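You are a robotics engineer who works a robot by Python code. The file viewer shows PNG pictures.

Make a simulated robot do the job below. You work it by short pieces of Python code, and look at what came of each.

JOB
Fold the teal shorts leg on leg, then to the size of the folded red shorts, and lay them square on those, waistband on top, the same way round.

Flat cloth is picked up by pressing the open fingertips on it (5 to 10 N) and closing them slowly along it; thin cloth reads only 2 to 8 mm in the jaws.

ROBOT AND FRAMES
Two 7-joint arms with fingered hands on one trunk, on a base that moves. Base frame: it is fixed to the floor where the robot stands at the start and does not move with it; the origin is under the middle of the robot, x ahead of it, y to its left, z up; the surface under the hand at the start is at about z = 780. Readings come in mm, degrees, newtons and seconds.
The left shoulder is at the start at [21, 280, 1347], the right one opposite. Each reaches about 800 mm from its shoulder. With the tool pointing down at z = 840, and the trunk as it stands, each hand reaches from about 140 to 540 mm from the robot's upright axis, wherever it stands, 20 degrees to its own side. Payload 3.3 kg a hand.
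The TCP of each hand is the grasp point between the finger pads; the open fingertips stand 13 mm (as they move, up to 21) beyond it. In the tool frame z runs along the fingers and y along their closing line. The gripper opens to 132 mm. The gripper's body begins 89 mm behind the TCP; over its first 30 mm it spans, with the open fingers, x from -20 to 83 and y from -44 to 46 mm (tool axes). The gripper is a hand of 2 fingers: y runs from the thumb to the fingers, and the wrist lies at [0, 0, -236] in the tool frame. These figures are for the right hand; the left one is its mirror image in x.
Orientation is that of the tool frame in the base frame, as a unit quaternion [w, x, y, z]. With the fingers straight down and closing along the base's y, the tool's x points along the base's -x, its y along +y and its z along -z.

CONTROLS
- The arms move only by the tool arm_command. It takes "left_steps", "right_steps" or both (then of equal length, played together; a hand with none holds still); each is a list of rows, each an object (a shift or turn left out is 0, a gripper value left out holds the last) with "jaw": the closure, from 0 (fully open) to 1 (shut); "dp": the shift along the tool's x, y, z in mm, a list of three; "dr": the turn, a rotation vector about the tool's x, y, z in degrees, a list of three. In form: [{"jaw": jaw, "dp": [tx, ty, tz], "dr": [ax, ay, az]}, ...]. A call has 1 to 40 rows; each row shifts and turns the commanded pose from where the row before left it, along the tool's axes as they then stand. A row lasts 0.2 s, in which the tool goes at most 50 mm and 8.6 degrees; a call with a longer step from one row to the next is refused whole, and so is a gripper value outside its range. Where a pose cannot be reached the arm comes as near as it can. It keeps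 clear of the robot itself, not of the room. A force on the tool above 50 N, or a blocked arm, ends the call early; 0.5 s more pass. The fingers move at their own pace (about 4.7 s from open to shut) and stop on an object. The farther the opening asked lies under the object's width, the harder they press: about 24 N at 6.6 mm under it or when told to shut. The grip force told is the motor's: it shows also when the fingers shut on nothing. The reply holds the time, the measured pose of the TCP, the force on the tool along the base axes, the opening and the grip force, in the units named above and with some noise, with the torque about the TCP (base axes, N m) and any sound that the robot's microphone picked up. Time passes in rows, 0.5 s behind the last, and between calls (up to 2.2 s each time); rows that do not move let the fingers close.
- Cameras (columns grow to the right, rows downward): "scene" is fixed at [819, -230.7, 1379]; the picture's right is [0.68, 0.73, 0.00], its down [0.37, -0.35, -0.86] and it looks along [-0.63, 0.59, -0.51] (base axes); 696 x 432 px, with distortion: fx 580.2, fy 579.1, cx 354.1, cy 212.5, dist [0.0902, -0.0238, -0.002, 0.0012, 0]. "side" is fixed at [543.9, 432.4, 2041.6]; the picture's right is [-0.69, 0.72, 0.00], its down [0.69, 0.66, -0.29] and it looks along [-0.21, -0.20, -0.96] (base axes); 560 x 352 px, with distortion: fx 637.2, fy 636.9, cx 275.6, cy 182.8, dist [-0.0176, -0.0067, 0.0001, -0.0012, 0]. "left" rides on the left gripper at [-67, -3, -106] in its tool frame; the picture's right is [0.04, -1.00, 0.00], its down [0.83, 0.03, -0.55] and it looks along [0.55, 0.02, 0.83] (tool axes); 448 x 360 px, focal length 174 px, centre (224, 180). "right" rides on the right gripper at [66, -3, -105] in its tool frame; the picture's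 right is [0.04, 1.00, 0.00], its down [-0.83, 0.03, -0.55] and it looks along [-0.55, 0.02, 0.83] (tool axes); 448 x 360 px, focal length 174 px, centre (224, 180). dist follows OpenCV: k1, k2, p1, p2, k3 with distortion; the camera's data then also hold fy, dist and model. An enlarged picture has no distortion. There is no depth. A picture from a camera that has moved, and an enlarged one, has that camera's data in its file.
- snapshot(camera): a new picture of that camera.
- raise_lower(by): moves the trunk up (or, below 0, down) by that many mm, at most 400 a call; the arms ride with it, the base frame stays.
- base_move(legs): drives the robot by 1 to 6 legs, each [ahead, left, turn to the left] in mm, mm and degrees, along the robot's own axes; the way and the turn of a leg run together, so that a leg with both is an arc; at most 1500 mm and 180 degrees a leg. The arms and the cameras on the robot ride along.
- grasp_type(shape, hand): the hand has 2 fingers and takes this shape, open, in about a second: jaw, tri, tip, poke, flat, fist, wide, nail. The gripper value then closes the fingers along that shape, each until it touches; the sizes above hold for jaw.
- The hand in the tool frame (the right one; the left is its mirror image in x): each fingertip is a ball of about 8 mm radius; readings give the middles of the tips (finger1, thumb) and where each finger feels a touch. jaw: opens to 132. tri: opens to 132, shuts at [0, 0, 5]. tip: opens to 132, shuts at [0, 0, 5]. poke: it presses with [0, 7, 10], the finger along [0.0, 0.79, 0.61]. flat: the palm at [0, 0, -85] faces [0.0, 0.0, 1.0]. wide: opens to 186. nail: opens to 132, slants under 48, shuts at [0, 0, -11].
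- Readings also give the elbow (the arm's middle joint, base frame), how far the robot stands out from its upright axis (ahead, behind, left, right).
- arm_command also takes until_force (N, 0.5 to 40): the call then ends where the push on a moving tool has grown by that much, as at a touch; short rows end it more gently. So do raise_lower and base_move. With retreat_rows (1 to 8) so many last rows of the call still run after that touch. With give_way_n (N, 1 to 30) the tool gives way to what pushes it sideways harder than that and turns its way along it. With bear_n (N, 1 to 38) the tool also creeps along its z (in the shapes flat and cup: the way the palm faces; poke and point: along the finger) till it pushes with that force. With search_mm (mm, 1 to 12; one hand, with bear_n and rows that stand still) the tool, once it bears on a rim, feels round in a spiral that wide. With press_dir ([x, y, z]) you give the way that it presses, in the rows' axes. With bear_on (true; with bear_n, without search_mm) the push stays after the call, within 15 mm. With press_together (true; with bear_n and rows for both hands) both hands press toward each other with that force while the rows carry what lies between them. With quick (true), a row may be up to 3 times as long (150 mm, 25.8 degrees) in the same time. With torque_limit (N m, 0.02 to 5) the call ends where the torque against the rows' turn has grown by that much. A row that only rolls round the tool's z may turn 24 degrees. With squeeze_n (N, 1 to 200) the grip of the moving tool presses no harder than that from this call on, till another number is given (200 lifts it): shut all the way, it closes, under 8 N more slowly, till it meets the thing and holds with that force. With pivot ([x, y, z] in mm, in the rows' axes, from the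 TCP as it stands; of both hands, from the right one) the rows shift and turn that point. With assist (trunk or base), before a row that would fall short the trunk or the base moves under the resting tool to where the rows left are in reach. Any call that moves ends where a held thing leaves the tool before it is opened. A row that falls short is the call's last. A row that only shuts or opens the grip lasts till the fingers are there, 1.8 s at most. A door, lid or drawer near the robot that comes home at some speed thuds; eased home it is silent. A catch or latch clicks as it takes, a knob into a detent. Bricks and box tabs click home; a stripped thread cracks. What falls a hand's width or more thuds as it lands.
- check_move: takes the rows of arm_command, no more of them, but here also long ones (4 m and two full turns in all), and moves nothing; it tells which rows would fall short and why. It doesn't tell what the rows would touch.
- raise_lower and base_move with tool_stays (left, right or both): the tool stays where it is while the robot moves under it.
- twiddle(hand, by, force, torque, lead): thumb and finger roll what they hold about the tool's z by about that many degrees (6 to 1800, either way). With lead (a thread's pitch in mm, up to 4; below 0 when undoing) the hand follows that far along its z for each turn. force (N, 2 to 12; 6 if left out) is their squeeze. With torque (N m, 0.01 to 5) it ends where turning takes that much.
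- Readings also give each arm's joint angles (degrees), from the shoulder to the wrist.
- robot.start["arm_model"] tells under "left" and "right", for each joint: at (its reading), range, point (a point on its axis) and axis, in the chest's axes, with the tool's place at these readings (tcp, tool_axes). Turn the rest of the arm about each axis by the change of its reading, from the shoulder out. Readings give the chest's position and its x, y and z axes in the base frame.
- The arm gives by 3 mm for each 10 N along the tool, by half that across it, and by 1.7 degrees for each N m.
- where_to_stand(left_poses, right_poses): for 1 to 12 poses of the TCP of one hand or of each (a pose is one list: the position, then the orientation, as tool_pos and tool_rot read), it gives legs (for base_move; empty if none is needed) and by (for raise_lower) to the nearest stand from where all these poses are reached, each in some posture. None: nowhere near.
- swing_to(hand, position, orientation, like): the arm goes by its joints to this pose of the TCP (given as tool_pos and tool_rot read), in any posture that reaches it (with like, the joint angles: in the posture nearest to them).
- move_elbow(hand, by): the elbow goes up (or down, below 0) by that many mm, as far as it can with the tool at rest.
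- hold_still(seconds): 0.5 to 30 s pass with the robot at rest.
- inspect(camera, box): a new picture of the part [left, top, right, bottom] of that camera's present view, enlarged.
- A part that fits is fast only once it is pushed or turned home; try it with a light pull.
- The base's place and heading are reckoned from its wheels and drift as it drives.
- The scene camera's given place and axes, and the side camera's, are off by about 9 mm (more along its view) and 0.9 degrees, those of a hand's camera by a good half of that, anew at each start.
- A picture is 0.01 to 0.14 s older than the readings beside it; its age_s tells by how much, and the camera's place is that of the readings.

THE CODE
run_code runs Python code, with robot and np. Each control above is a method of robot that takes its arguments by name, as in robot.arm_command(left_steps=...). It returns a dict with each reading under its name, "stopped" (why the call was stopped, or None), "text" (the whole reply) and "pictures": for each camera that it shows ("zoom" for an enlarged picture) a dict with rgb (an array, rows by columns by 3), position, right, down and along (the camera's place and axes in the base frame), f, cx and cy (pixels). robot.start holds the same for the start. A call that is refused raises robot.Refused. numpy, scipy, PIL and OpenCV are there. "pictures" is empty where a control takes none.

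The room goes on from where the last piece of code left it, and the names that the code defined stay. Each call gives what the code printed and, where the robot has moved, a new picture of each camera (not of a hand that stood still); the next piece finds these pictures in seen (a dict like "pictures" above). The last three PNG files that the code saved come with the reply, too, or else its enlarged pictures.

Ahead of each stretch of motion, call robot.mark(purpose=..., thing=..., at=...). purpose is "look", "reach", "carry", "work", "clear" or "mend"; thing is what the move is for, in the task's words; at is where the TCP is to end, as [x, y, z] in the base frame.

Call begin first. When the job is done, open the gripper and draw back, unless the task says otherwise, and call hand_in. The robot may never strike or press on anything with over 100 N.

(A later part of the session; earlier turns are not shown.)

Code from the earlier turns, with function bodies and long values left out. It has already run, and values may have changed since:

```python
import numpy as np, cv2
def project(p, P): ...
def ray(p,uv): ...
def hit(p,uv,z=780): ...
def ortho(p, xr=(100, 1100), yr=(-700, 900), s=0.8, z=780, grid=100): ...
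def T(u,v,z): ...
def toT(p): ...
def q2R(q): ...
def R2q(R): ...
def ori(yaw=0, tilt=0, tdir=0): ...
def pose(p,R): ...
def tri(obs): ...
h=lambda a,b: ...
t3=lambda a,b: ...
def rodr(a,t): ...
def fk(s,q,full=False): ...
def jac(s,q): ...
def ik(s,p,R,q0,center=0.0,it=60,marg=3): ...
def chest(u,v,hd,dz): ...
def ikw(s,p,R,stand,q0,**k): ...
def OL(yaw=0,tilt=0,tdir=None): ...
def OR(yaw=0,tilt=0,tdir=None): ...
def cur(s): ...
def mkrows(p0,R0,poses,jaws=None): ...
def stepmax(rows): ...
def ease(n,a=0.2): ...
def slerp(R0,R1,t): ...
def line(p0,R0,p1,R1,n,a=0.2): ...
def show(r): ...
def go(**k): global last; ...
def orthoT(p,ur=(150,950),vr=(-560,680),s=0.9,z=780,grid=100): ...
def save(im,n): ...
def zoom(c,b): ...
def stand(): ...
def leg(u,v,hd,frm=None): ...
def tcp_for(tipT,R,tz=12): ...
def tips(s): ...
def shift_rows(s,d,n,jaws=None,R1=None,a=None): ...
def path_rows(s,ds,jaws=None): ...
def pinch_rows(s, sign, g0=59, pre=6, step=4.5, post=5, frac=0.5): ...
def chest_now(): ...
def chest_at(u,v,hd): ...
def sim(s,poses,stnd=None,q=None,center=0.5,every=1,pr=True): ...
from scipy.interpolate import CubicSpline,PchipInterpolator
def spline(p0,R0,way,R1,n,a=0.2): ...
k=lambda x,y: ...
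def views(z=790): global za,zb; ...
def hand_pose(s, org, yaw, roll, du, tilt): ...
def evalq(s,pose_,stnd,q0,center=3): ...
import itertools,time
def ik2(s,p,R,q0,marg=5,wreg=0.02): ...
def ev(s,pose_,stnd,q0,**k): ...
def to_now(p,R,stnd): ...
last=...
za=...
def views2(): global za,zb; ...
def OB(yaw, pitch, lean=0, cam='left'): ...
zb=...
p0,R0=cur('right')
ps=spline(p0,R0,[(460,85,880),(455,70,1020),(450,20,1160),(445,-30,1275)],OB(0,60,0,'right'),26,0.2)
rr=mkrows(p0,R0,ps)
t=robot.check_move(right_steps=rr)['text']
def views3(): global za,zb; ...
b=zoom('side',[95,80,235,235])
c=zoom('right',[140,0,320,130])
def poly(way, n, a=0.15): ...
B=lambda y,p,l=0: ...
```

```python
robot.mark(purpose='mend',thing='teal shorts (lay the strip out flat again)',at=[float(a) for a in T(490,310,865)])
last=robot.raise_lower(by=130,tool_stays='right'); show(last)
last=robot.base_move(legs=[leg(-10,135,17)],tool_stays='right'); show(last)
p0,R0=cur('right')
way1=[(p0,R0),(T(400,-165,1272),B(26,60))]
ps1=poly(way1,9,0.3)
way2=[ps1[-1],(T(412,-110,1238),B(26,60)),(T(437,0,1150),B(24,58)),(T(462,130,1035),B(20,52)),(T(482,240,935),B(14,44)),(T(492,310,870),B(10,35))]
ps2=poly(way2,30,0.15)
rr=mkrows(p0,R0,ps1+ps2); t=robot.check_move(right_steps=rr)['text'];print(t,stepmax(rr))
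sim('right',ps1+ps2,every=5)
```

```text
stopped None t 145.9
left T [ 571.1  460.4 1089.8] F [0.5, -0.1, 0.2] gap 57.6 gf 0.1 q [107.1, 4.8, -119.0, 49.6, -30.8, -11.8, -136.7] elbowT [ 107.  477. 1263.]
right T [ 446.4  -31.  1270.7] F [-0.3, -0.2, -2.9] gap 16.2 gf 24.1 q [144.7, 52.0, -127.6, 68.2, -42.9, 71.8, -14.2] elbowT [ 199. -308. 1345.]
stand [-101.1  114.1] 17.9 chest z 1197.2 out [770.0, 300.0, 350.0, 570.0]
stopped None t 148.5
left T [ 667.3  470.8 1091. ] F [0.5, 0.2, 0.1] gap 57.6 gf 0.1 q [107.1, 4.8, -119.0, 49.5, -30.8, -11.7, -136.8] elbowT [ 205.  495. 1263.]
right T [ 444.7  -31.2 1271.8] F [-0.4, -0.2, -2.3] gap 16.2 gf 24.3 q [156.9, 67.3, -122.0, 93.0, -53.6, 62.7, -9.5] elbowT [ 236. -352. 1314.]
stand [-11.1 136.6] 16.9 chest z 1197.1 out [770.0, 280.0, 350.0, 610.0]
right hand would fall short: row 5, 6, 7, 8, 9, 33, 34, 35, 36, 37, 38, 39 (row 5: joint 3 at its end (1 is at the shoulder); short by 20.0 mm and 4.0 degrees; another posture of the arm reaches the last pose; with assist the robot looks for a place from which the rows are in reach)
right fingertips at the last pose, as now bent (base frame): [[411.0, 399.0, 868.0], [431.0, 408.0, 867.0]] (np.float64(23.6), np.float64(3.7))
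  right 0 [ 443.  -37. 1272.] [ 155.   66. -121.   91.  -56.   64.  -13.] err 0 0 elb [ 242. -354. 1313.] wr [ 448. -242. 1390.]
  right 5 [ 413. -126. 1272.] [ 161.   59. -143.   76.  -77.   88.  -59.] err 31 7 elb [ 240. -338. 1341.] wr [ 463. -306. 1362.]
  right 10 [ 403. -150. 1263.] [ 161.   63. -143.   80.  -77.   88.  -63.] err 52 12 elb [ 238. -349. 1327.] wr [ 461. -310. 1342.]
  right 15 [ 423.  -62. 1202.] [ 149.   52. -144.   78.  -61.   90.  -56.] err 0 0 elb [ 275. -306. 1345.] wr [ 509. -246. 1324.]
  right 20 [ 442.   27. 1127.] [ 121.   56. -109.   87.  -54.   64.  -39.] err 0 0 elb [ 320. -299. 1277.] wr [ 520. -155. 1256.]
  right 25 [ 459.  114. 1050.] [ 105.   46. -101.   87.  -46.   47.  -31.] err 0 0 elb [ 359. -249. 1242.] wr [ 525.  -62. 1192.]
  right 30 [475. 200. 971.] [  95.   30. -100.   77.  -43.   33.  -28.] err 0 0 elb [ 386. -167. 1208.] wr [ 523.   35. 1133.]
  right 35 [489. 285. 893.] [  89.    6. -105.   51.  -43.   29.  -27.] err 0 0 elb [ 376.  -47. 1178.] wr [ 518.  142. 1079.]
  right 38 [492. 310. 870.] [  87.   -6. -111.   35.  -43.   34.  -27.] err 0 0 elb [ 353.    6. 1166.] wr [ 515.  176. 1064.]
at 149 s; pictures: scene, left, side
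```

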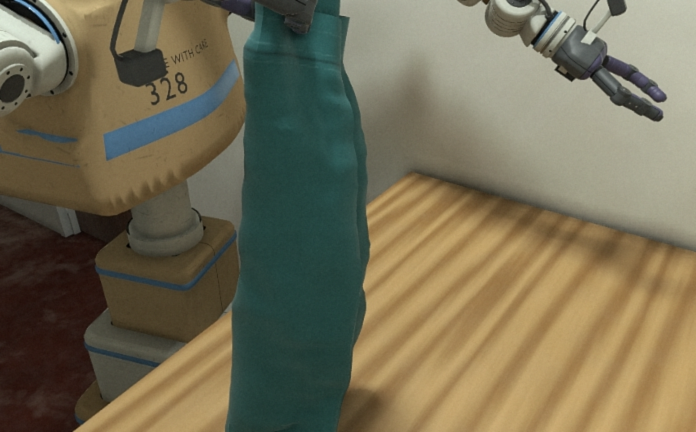

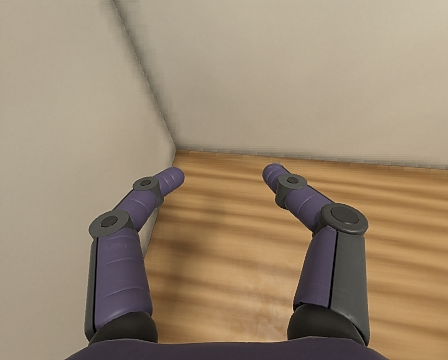

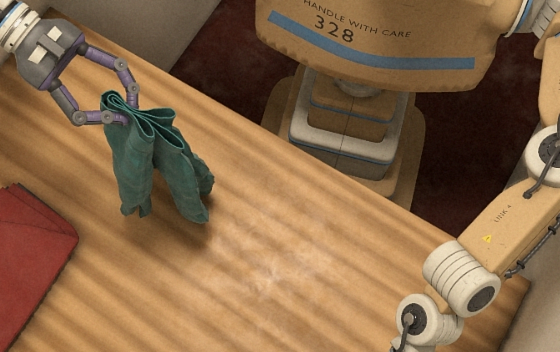

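```python
p0,R0=cur('right'); good=[]
for (u_,v_),yw,pi in itertools.product([(420,-130),(460,-130),(430,-90)],(26,20,14),(35,48,60)):
    ps1=poly([(p0,R0),(T(u_,v_,1270),B(yw,pi))],8,0.3)
    t=robot.check_move(right_steps=mkrows(p0,R0,ps1))['text']
    print(u_,v_,yw,pi,'OK' if 'short' not in t else t[t.find('('):t.find('degrees')])
```

```text
420 -130 26 35 (row 4: joint 3 at its end (1 is at the shoulder); short by 10.0 mm and 3.0 
420 -130 26 48 (row 4: joint 3 at its end (1 is at the shoulder); short by 6.0 mm and 2.0 
420 -130 26 60 (row 5: joint 3 at its end (1 is at the shoulder); short by 17.0 mm and 4.0 
420 -130 20 35 (row 4: joint 3, 5 at its end (1 is at the shoulder); short by 6.0 mm and 2.0 
420 -130 20 48 (row 5: joint 3 at its end (1 is at the shoulder); short by 17.0 mm and 4.0 
420 -130 20 60 (row 5: joint 3 at its end (1 is at the shoulder); short by 10.0 mm and 2.0 
420 -130 14 35 (row 5: joint 3, 5 at its end (1 is at the shoulder); short by 16.0 mm and 4.0 
420 -130 14 48 (row 5: joint 3 at its end (1 is at the shoulder); short by 10.0 mm and 2.0 
420 -130 14 60 (row 6: joint 3 at its end (1 is at the shoulder); short by 17.0 mm and 2.0 
460 -130 26 35 (row 4: joint 3 at its end (1 is at the shoulder); short by 13.0 mm and 5.0 
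460 -130 26 48 (row 4: joint 3 at its end (1 is at the shoulder); short by 10.0 mm and 3.0 
460 -130 26 60 (row 4: joint 3 at its end (1 is at the shoulder); short by 4.0 mm and 1.0 
460 -130 20 35 (row 4: joint 3 at its end (1 is at the shoulder); short by 9.0 mm and 3.0 
460 -130 20 48 (row 4: joint 3 at its end (1 is at the shoulder); short by 5.0 mm and 1.0 
460 -130 20 60 (row 5: joint 3 at its end (1 is at the shoulder); short by 14.0 mm and 3.0 
460 -130 14 35 (row 4: joint 3 at its end (1 is at the shoulder); short by 6.0 mm and 2.0 
460 -130 14 48 (row 5: joint 3 at its end (1 is at the shoulder); short by 15.0 mm and 3.0 
460 -130 14 60 (row 5: joint 3 at its end (1 is at the shoulder); short by 7.0 mm and 1.0 
430 -90 26 35 (row 5: joint 3 at its end (1 is at the shoulder); short by 10.0 mm and 6.0 
430 -90 26 48 (row 5: joint 3 at its end (1 is at the shoulder); short by 8.0 mm and 4.0 
430 -90 26 60 (row 6: joint 3 at its end (1 is at the shoulder); short by 12.0 mm and 4.0 
430 -90 20 35 (row 5: joint 3 at its end (1 is at the shoulder); short by 8.0 mm and 4.0 
430 -90 20 48 (row 5: joint 3 at its end (1 is at the shoulder); short by 4.0 mm and 1.0 
430 -90 20 60 (row 6: joint 3 at its end (1 is at the shoulder); short by 5.0 mm and 2.0 
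430 -90 14 35 (row 5: joint 3, 5 at its end (1 is at the shoulder); short by 4.0 mm and 2.0 
430 -90 14 48 (row 6: joint 3 at its end (1 is at the shoulder); short by 6.0 mm and 2.0 
430 -90 14 60 (row 7: joint 3 at its end (1 is at the shoulder); short by 4.0 mm and 1.0
at 150 s; pictures: scene, side
```

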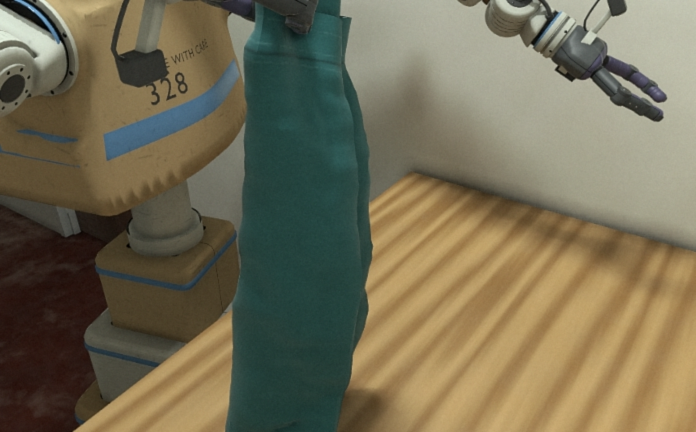

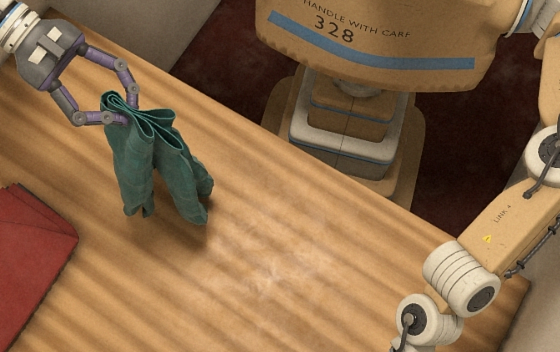

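```python
p0,R0=cur('right')
for yw in (16,12,8):
    way=[(p0,R0),(T(456,10,1250),B(yw*0.6,60)),(T(480,85,1190),B(yw,60)),(T(505,165,1105),B(yw,58)),(T(530,250,1000),B(yw,54))]
    ps=poly(way,24,0.15)
    rr=mkrows(p0,R0,ps); t=robot.check_move(right_steps=rr)['text'];print(yw,t,stepmax(rr))
    if 'short' not in t: break
sim('right',ps,every=6)
def views4():
    global za,zb
    za=zoom('scene',[150,90,620,432]); save(cv2.resize(za['rgb'],None,fx=1.8,fy=1.8,interpolation=cv2.INTER_CUBIC),'a')
    zb=zoom('side',[60,70,420,352]); save(orthoT(zb,(220,720),(-220,480),1.7,790,50),'b')
if 'short' not in t:
    r=go(right_steps=rr); views4()
```

```text
16 every row is in reach
right fingertips at the last pose, as now bent (base frame): [[461.0, 348.0, 999.0], [480.0, 359.0, 998.0]] (np.float64(19.0), np.float64(3.4))
  right 0 [ 446.  -26. 1269.] [ 153.   66. -119.   92.  -53.   62.  -10.] err 0 0 elb [ 246. -351. 1313.] wr [ 451. -231. 1387.]
  right 6 [ 471.   57. 1216.] [ 129.   53. -109.   84.  -44.   63.  -17.] err 0 0 elb [ 312. -292. 1307.] wr [ 518. -142. 1334.]
  right 12 [ 496.  135. 1138.] [ 113.   42. -104.   76.  -39.   56.  -21.] err 0 0 elb [ 359. -230. 1276.] wr [ 552.  -59. 1261.]
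  right 18 [ 518.  207. 1054.] [ 102.   27. -104.   63.  -36.   51.  -25.] err 0 0 elb [ 384. -154. 1237.] wr [ 571.   19. 1186.]
  right 23 [ 530.  250. 1000.] [  96.   15. -107.   46.  -34.   53.  -28.] err 0 0 elb [ 386.  -91. 1209.] wr [ 583.   66. 1139.]
stopped None t 156.1
left T [ 667.8  471.6 1090.6] F [0.3, -0.1, 0.3] gap 57.6 gf 0.1 q [107.3, 4.9, -118.9, 49.9, -31.0, -12.0, -136.6] elbowT [ 204.  495. 1265.]
right T [531.2 249.6 999.9] F [-0.3, -0.6, -1.5] gap 15.6 gf 23.7 q [98.3, 17.8, -115.0, 53.6, -20.3, 52.5, -17.4] elbowT [ 385. -104. 1220.]
stand [-11.2 136.5] 16.9 chest z 1197.0 out [770.0, 280.0, 360.0, 420.0]
at 156 s; pictures: scene, right, side, a.png, b.png
```

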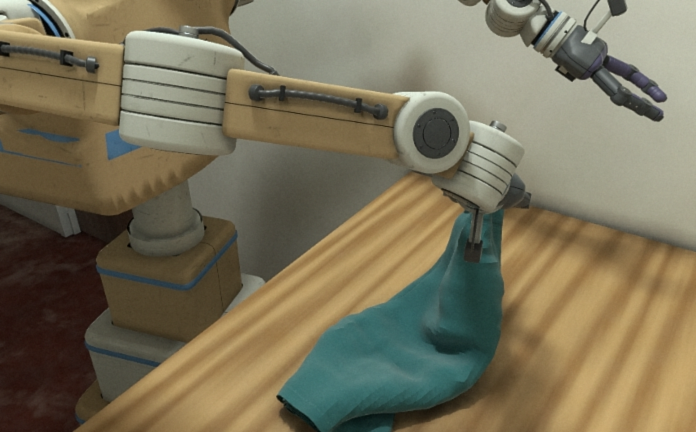

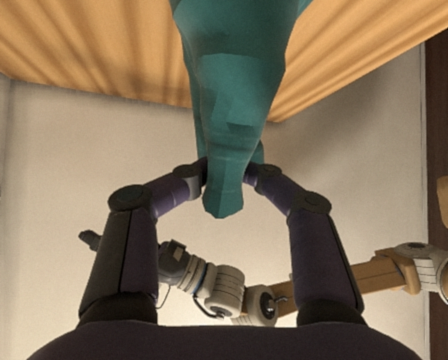

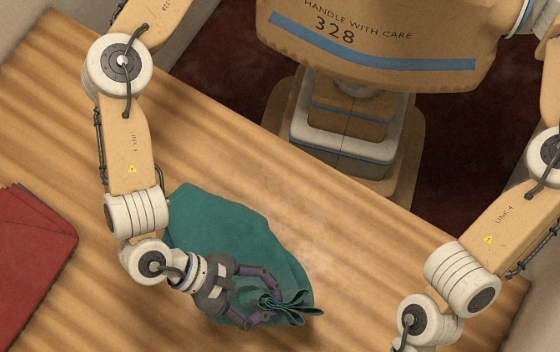

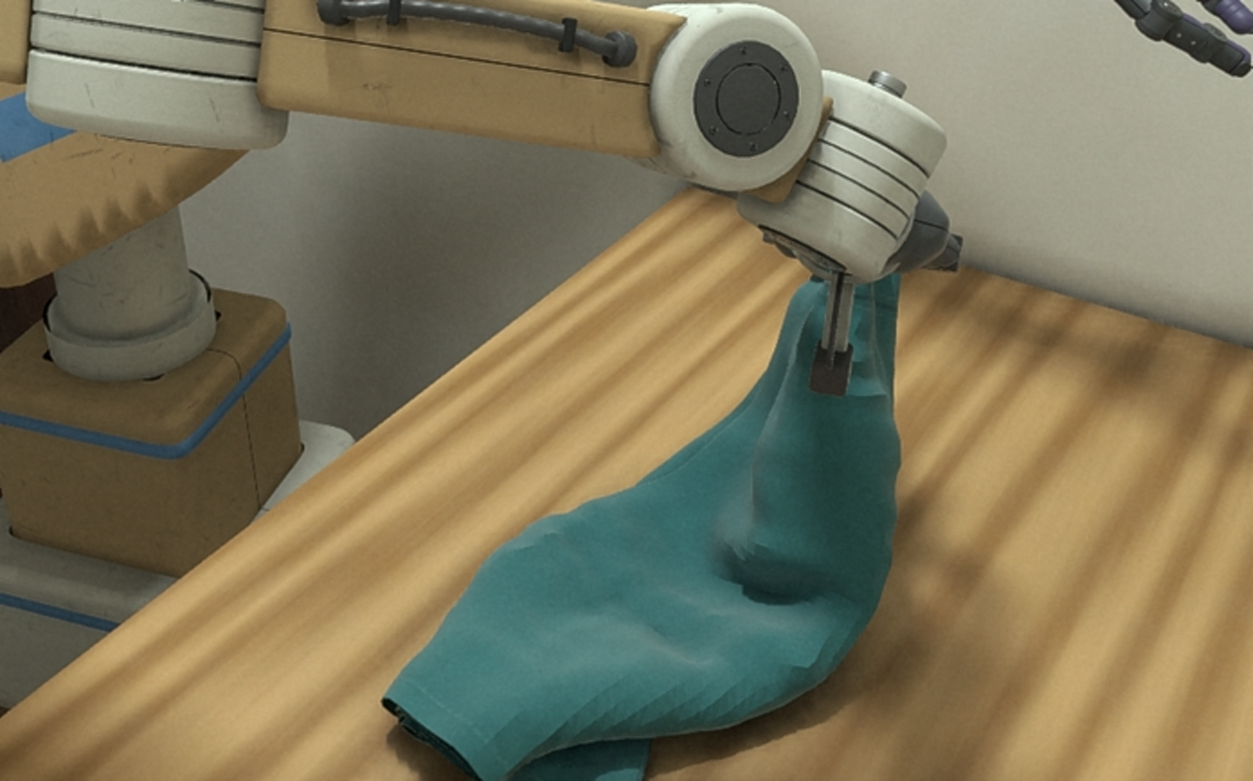

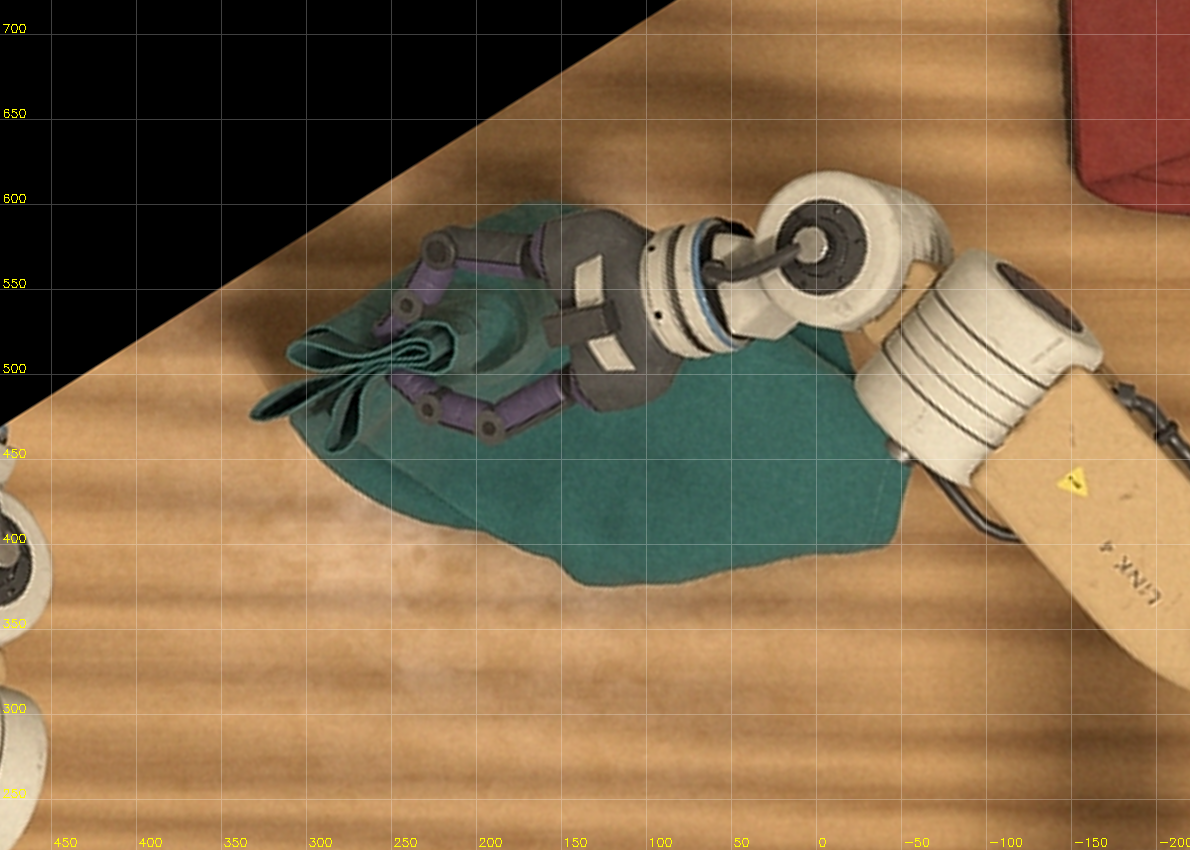

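```python
robot.mark(purpose='mend',thing='waistband of the teal shorts (lay it flat for both hands)',at=[float(a) for a in T(670,275,815)])
last=robot.raise_lower(by=-130,tool_stays='right'); show(last)
last=robot.base_move(legs=[leg(80,140,17)]); show(last)
p0,R0=cur('right')
way=[(p0,R0),(T(615,290,930),B(5,40)),(T(605,300,872),B(-8,22)),(T(640,295,838),B(-16,16)),(T(690,275,818),B(-22,14))]
ps=poly(way,20,0.15)
rr=mkrows(p0,R0,ps); t=robot.check_move(right_steps=rr)['text'];print(t,stepmax(rr))
sim('right',ps,every=4); views4()
```

```text
stopped None t 159.1
left T [667.  472.2 961.5] F [0.2, 0.1, 0.4] gap 57.6 gf 0.1 q [112.1, 7.1, -118.7, 56.1, -31.9, -14.9, -134.7] elbowT [ 208.  508. 1142.]
right T [ 531.3  250.  1001.5] F [-0.2, -0.2, -1.7] gap 15.6 gf 24.2 q [116.5, 18.9, -112.3, 56.4, -28.1, 58.7, -10.6] elbowT [ 381. -110. 1163.]
stand [-11.2 136.5] 16.9 chest z 1066.8 out [770.0, 280.0, 370.0, 420.0]
stopped None t 161.0
left T [758.3 475.8 960.7] F [0.2, 0.1, 0.3] gap 57.6 gf 0.0 q [112.0, 7.0, -118.8, 56.0, -31.8, -14.8, -134.7] elbowT [ 300.  512. 1141.]
right T [ 622.3  253.9 1000.6] F [-0.5, -0.3, -1.8] gap 15.6 gf 24.1 q [116.3, 19.0, -112.2, 56.5, -28.1, 58.5, -10.6] elbowT [ 472. -106. 1162.]
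stand [ 80.  140.3] 17.0 chest z 1066.8 out [770.0, 280.0, 370.0, 420.0]
right hand would fall short: row 15, 16, 17, 18, 19, 20 (row 15: the arm would meet the robot's body; short by 15.0 mm and 2.0 degrees; no clear posture reaches the last pose from here; it does with the base 100.0 mm ahead and 0.0 to the left; it does with the tool turned by [30.0, -5.0, 0.0] degrees about the base axes; with assist the robot looks for a place from which the rows are in reach)
right fingertips at the last pose, as now bent (base frame): [[611.0, 411.0, 815.0], [633.0, 407.0, 816.0]] (np.float64(14.8), np.float64(5.1))
  right 0 [622. 256. 997.] [ 116.   17. -112.   55.  -29.   58.  -11.] err 0 0 elb [ 475. -100. 1159.] wr [ 673.   73. 1138.]
  right 4 [620. 280. 954.] [ 115.   12. -112.   57.  -36.   46.   -8.] err 0 0 elb [ 472.  -73. 1159.] wr [ 645.  117. 1122.]
  right 8 [606. 297. 901.] [ 115.    2. -113.   57.  -47.   35.    0.] err 0 0 elb [ 459.  -25. 1158.] wr [ 604.  175. 1103.]
  right 12 [619. 299. 853.] [ 111.  -17. -130.   32.  -51.   47.    7.] err 0 0 elb [ 423.   57. 1126.] wr [ 603.  224. 1076.]
  right 16 [667. 285. 826.] [ 106.  -18. -144.   24.  -40.   53.   19.] err 9 4 elb [ 426.   61. 1095.] wr [ 631.  212. 1050.]
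  right 19 [690. 275. 818.] [ 105.  -18. -144.   24.  -43.   49.   20.] err 17 6 elb [ 427.   62. 1092.] wr [ 630.  209. 1043.]
at 161 s; pictures: scene, right, left, side, a.png, b.png
```

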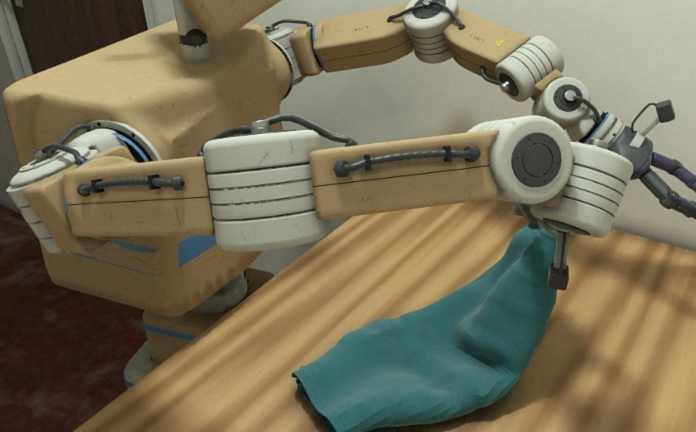

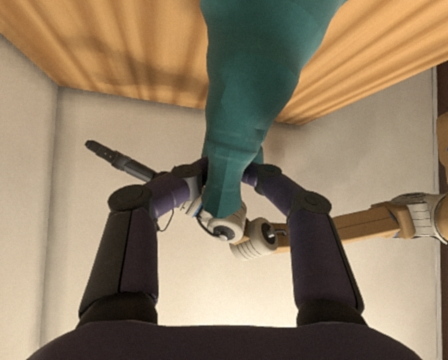

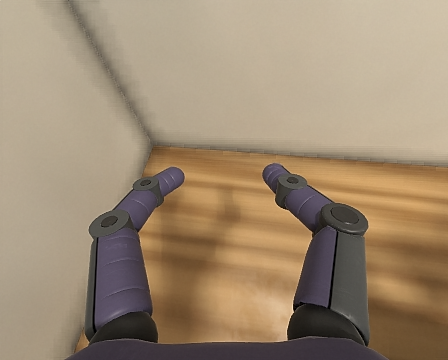

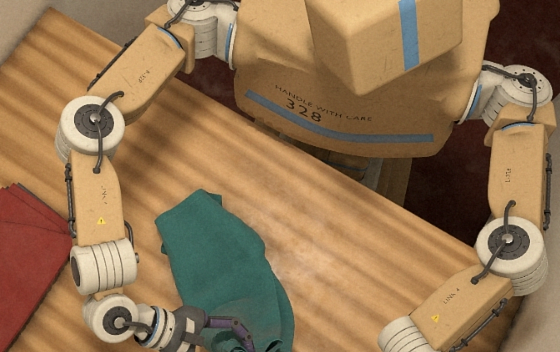

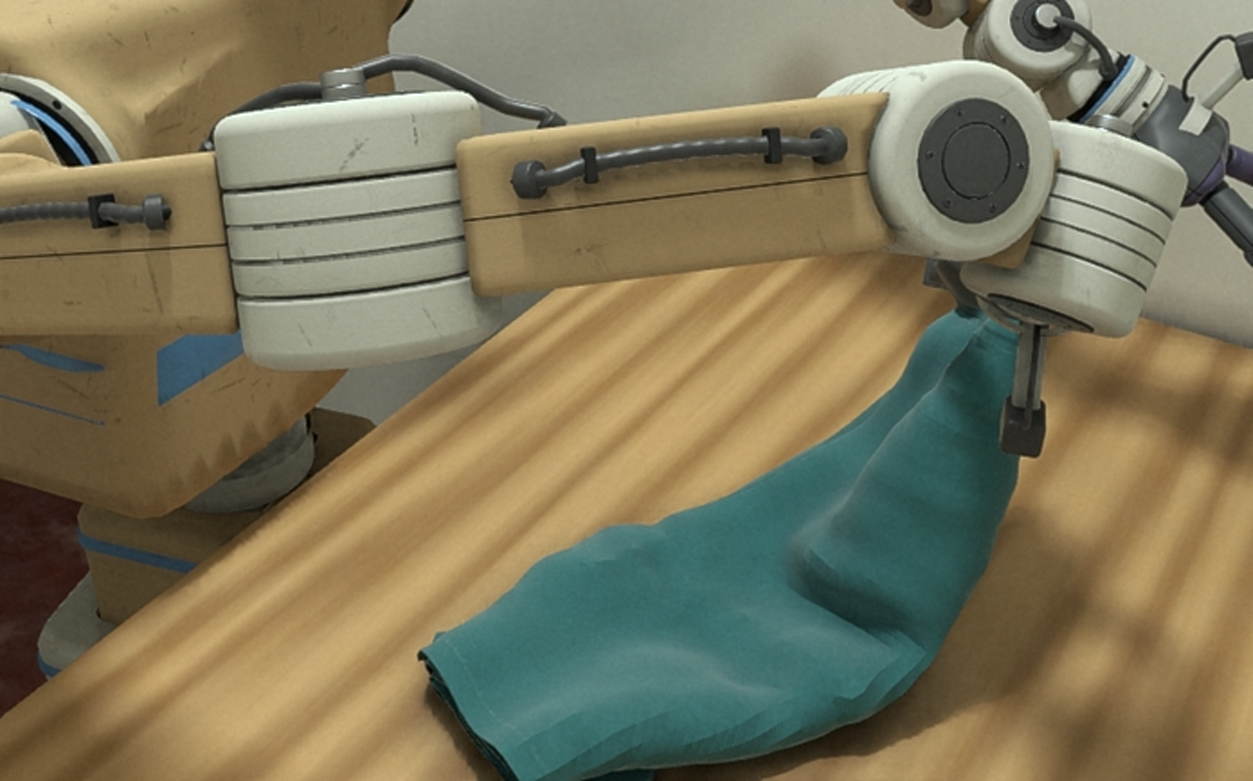

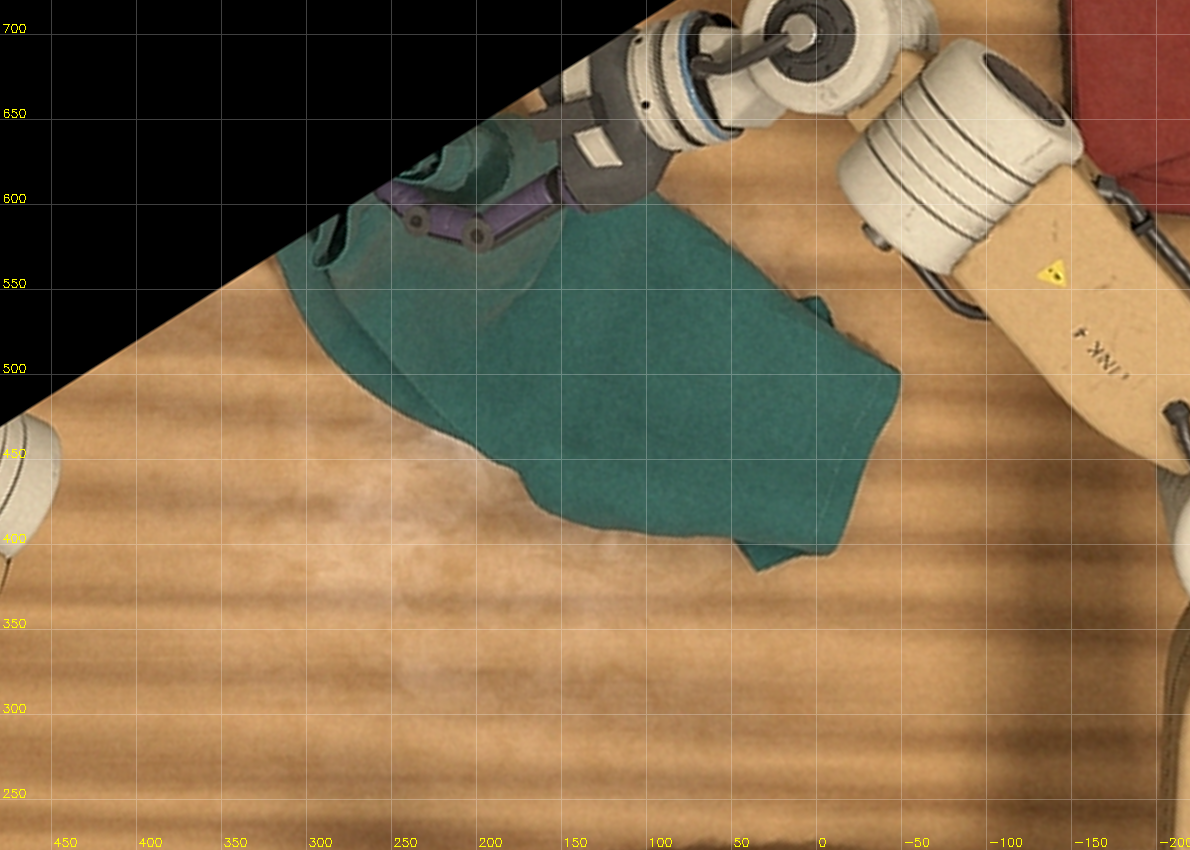

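```python
p0,R0=cur('right'); print(toT(p0),stand())
for pi,ve in ((28,270),(34,270),(34,255),(40,255)):
    way=[(p0,R0),(T(612,288,935),B(2,45)),(T(603,ve+32,875),B(-12,pi+2)),(T(636,ve+20,840),B(-20,pi)),(T(685,ve,820),B(-26,pi))]
    ps=poly(way,20,0.15)
    rr=mkrows(p0,R0,ps); t=robot.check_move(right_steps=rr)['text'];print(pi,ve,t.split('\n')[0],stepmax(rr))
    if 'short' not in t: break
sim('right',ps,every=5)
if 'short' not in t:
    robot.mark(purpose='mend',thing='waistband of the teal shorts (lay it flat for both hands)',at=[float(a) for a in ps[-1][0]])
    r=go(right_steps=rr)
    za=zoom('scene',[380,220,660,432]); save(cv2.resize(za['rgb'],None,fx=1.8,fy=1.8,interpolation=cv2.INTER_CUBIC),'a')
```

```text
[ 622.25570383  253.86320934 1000.6       ] (np.float64(80.04013842579266), np.float64(140.2706891719719), np.float64(17.0))
28 270 every row is in reach (np.float64(14.8), np.float64(4.5))
  right 0 [622. 256. 997.] [ 116.   18. -112.   55.  -29.   58.  -11.] err 0 0 elb [ 475. -103. 1158.] wr [ 672.   72. 1137.]
  right 5 [614. 285. 942.] [ 113.   17. -106.   67.  -37.   34.   -4.] err 0 0 elb [ 478.  -95. 1149.] wr [ 624.  116. 1106.]
  right 10 [603. 302. 877.] [ 112.    3. -107.   63.  -51.   20.    9.] err 0 0 elb [ 465.  -29. 1144.] wr [ 579.  185. 1080.]
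  right 15 [650. 284. 833.] [ 106.   -0. -109.   50.  -53.   19.    9.] err 0 0 elb [ 465.   -9. 1113.] wr [ 609.  181. 1041.]
  right 19 [685. 270. 820.] [ 103.   -4. -113.   37.  -52.   24.    6.] err 0 0 elb [ 460.    7. 1097.] wr [ 636.  170. 1029.]
stopped None t 165.6
left T [758.1 476.7 960.4] F [0.3, 0.0, 0.2] gap 57.6 gf 0.1 q [111.9, 7.0, -118.8, 55.9, -31.8, -14.8, -134.8] elbowT [ 300.  512. 1141.]
right T [684.8 271.2 820.2] F [-1.2, 0.6, 1.8] gap 15.0 gf 24.3 q [106.0, -1.7, -119.6, 44.3, -45.2, 26.2, 13.9] elbowT [ 461.   -2. 1111.]
stand [ 79.9 140.3] 17.0 chest z 1066.8 out [770.0, 280.0, 370.0, 340.0]
at 166 s; pictures: scene, right, side, a.png
```

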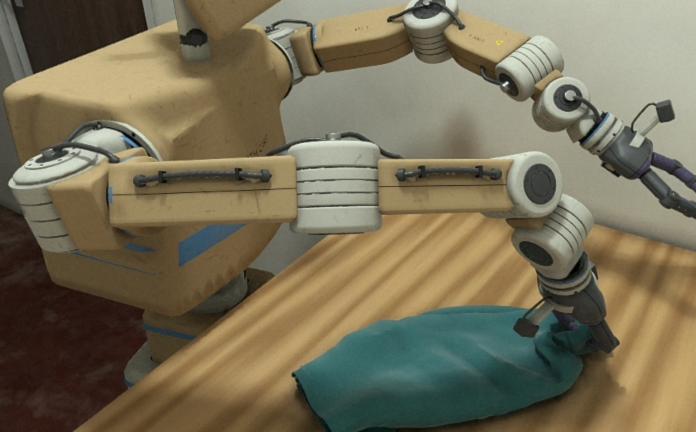

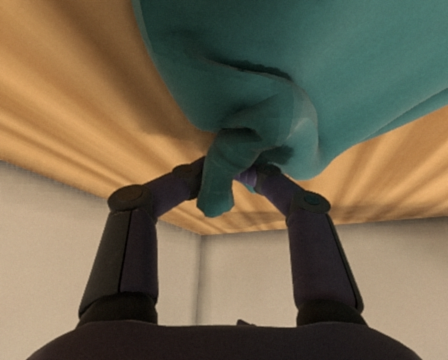

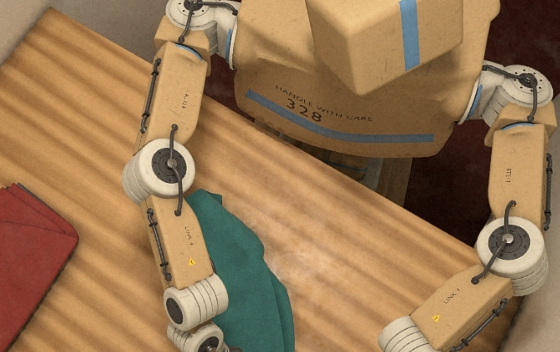

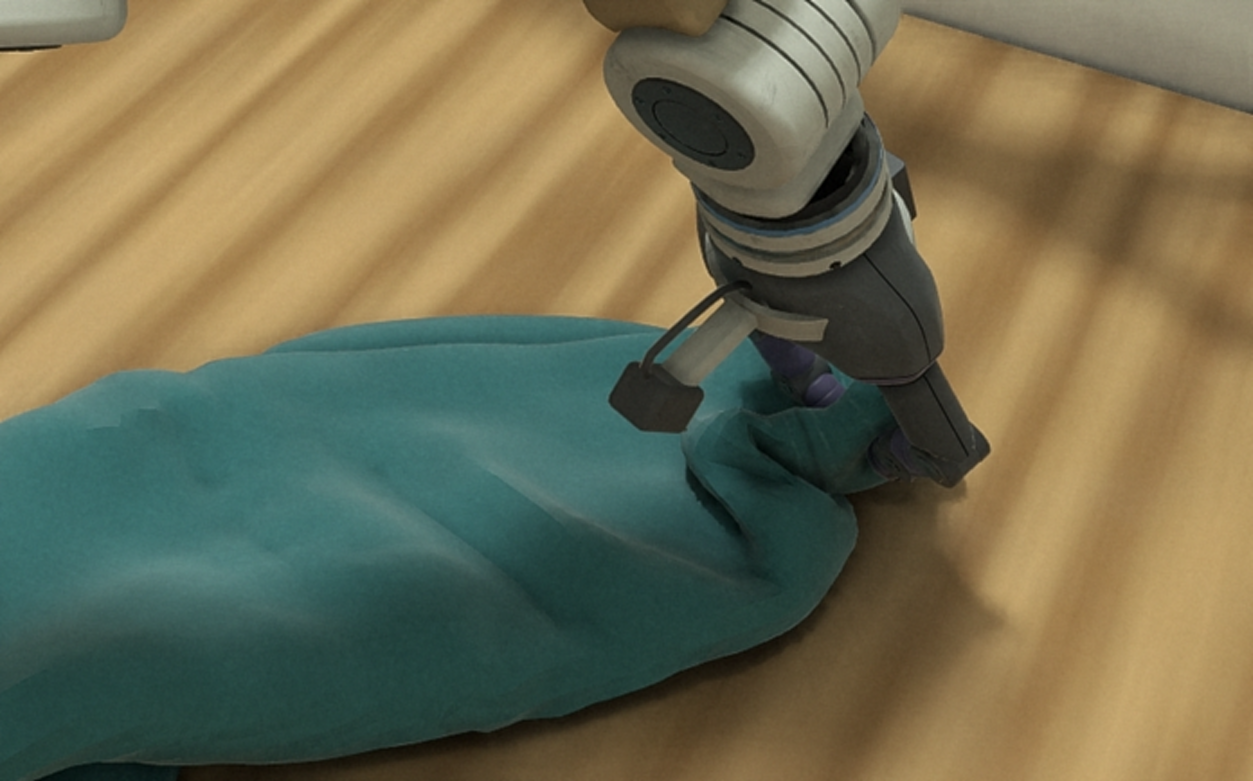

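```python
p0,R0=cur('right')
way=[(p0,R0),(T(680,262,865),B(-26,26)),(T(672,235,925),B(-26,15))]
ps=poly(way,9,0.25)
rr=[{'jaw':0.45}]+mkrows(p0,R0,ps); t=robot.check_move(right_steps=rr)['text'];print(t)
if 'short' not in t:
    robot.mark(purpose='clear',thing='waistband of the teal shorts',at=[float(a) for a in ps[-1][0]])
    r=go(right_steps=rr)
    za=zoom('scene',[400,220,680,432]); save(cv2.resize(za['rgb'],None,fx=1.8,fy=1.8,interpolation=cv2.INTER_CUBIC),'a')
    save(orthoT(r['pictures']['right'],(450,850),(0,450),2.2,800,50),'b')
```

```text
right hand would fall short: row 10 (row 10: joint 3 at its end (1 is at the shoulder); short by 6.0 mm and 1.0 degrees; another posture of the arm reaches the last pose; with assist the robot looks for a place from which the rows are in reach)
right fingertips at the last pose, as now bent (base frame): [[601.0, 368.0, 921.0], [623.0, 362.0, 922.0]]
at 166 s; pictures: scene, side
```

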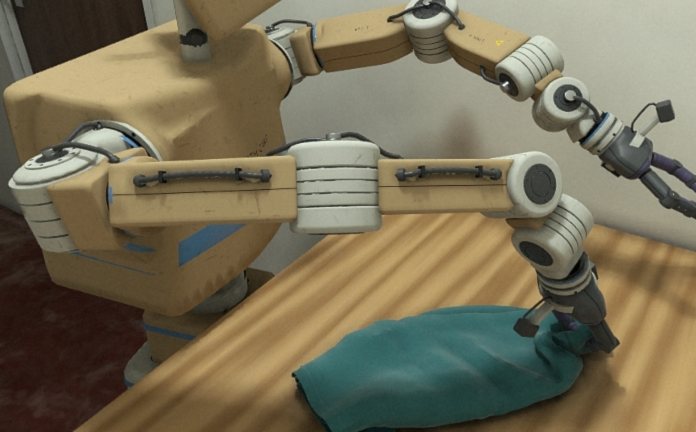

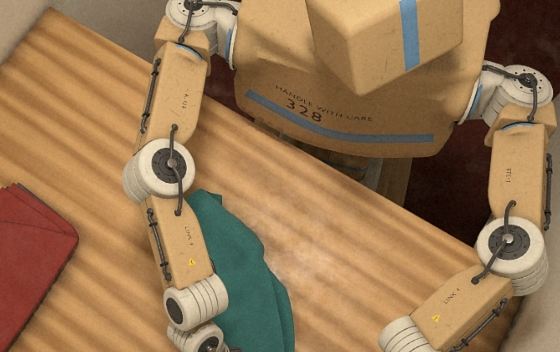

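```python
way=[(p0,R0),(T(680,262,865),B(-26,28)),(T(668,240,920),B(-28,24))]
ps=poly(way,9,0.25)
rr=[{'jaw':0.45}]+mkrows(p0,R0,ps); t=robot.check_move(right_steps=rr)['text'];print(t)
if 'short' not in t:
    robot.mark(purpose='clear',thing='waistband of the teal shorts',at=[float(a) for a in ps[-1][0]])
    r=go(right_steps=rr)
    za=zoom('scene',[400,220,680,432]); save(cv2.resize(za['rgb'],None,fx=1.8,fy=1.8,interpolation=cv2.INTER_CUBIC),'a')
    zr=robot.snapshot(camera='right')['pictures']['right']
    save(orthoT(zr,(450,850),(0,450),2.2,800,50),'b')
```

```text
every row is in reach
right fingertips at the last pose, as now bent (base frame): [[596.0, 372.0, 916.0], [618.0, 366.0, 917.0]]
stopped None t 169.3
left T [758.1 476.5 960.4] F [0.4, 0.0, 0.4] gap 57.6 gf 0.0 q [111.9, 7.0, -118.8, 55.9, -31.8, -14.8, -134.8] elbowT [ 300.  512. 1141.]
right T [666.9 239.5 918.9] F [-0.3, -0.3, -0.3] gap 77.1 gf 0.0 q [119.8, 1.5, -116.1, 51.5, -58.4, 31.2, 16.3] elbowT [ 448.  -21. 1180.]
stand [ 79.9 140.3] 17.0 chest z 1066.8 out [770.0, 280.0, 370.0, 340.0]
at 169 s; pictures: scene, right, side, a.png, b.png
```

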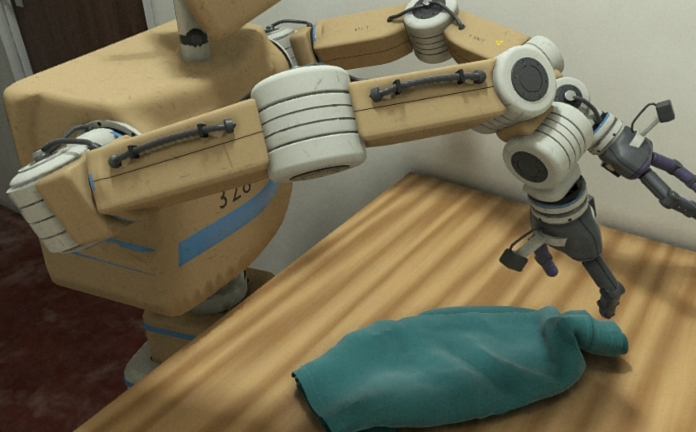

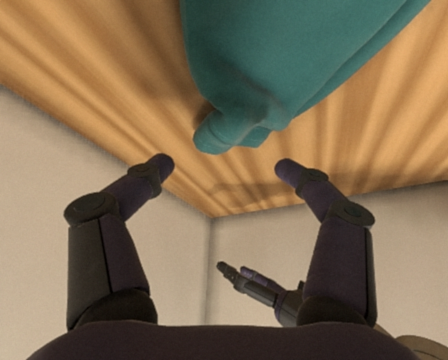

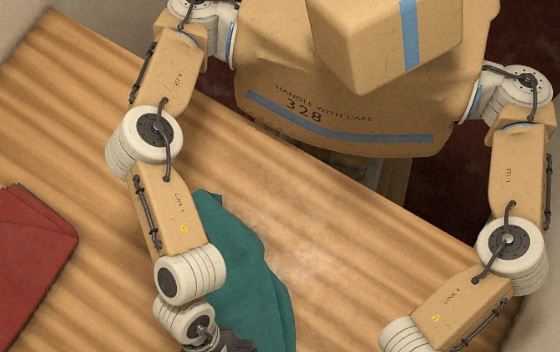

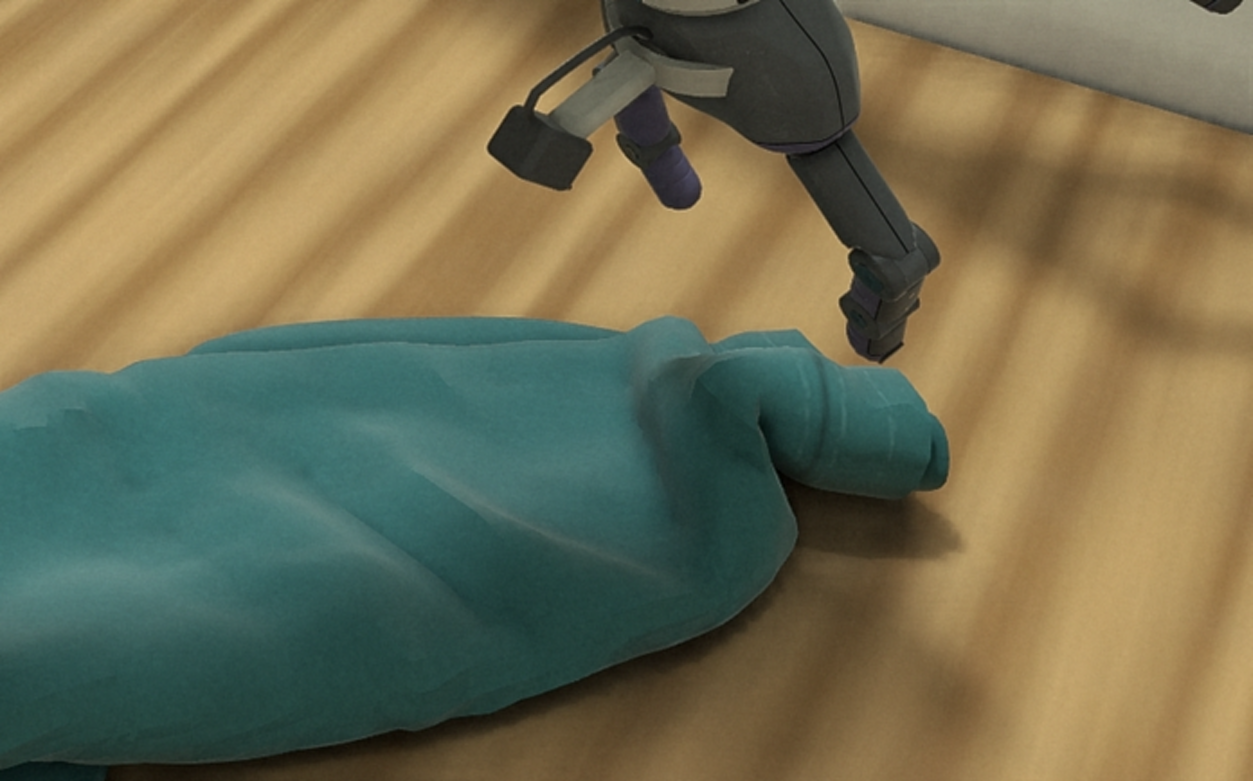

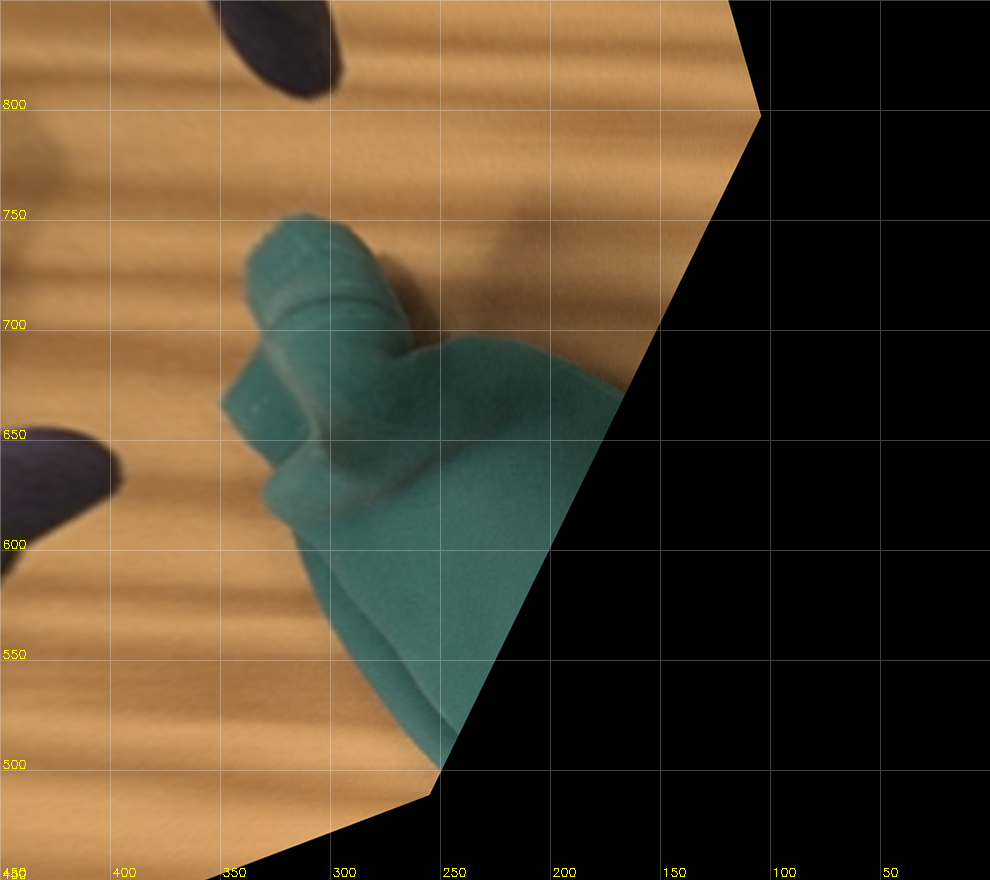

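```python
P14=dict(seen)
zr=zoom('right',[180,80,310,185]); save(cv2.resize(zr['rgb'],None,fx=2.4,fy=2.4,interpolation=cv2.INTER_CUBIC),'a')
zs=zoom('scene',[520,290,640,370]); save(cv2.resize(zs['rgb'],None,fx=1.8,fy=1.8,interpolation=cv2.INTER_CUBIC),'b')
zl=robot.snapshot(camera='left')['pictures']['left']; save(cv2.resize(zl['rgb'],None,fx=2,fy=2,interpolation=cv2.INTER_CUBIC),'c')
```

```text
at 169 s; pictures: a.png, b.png, c.png
```

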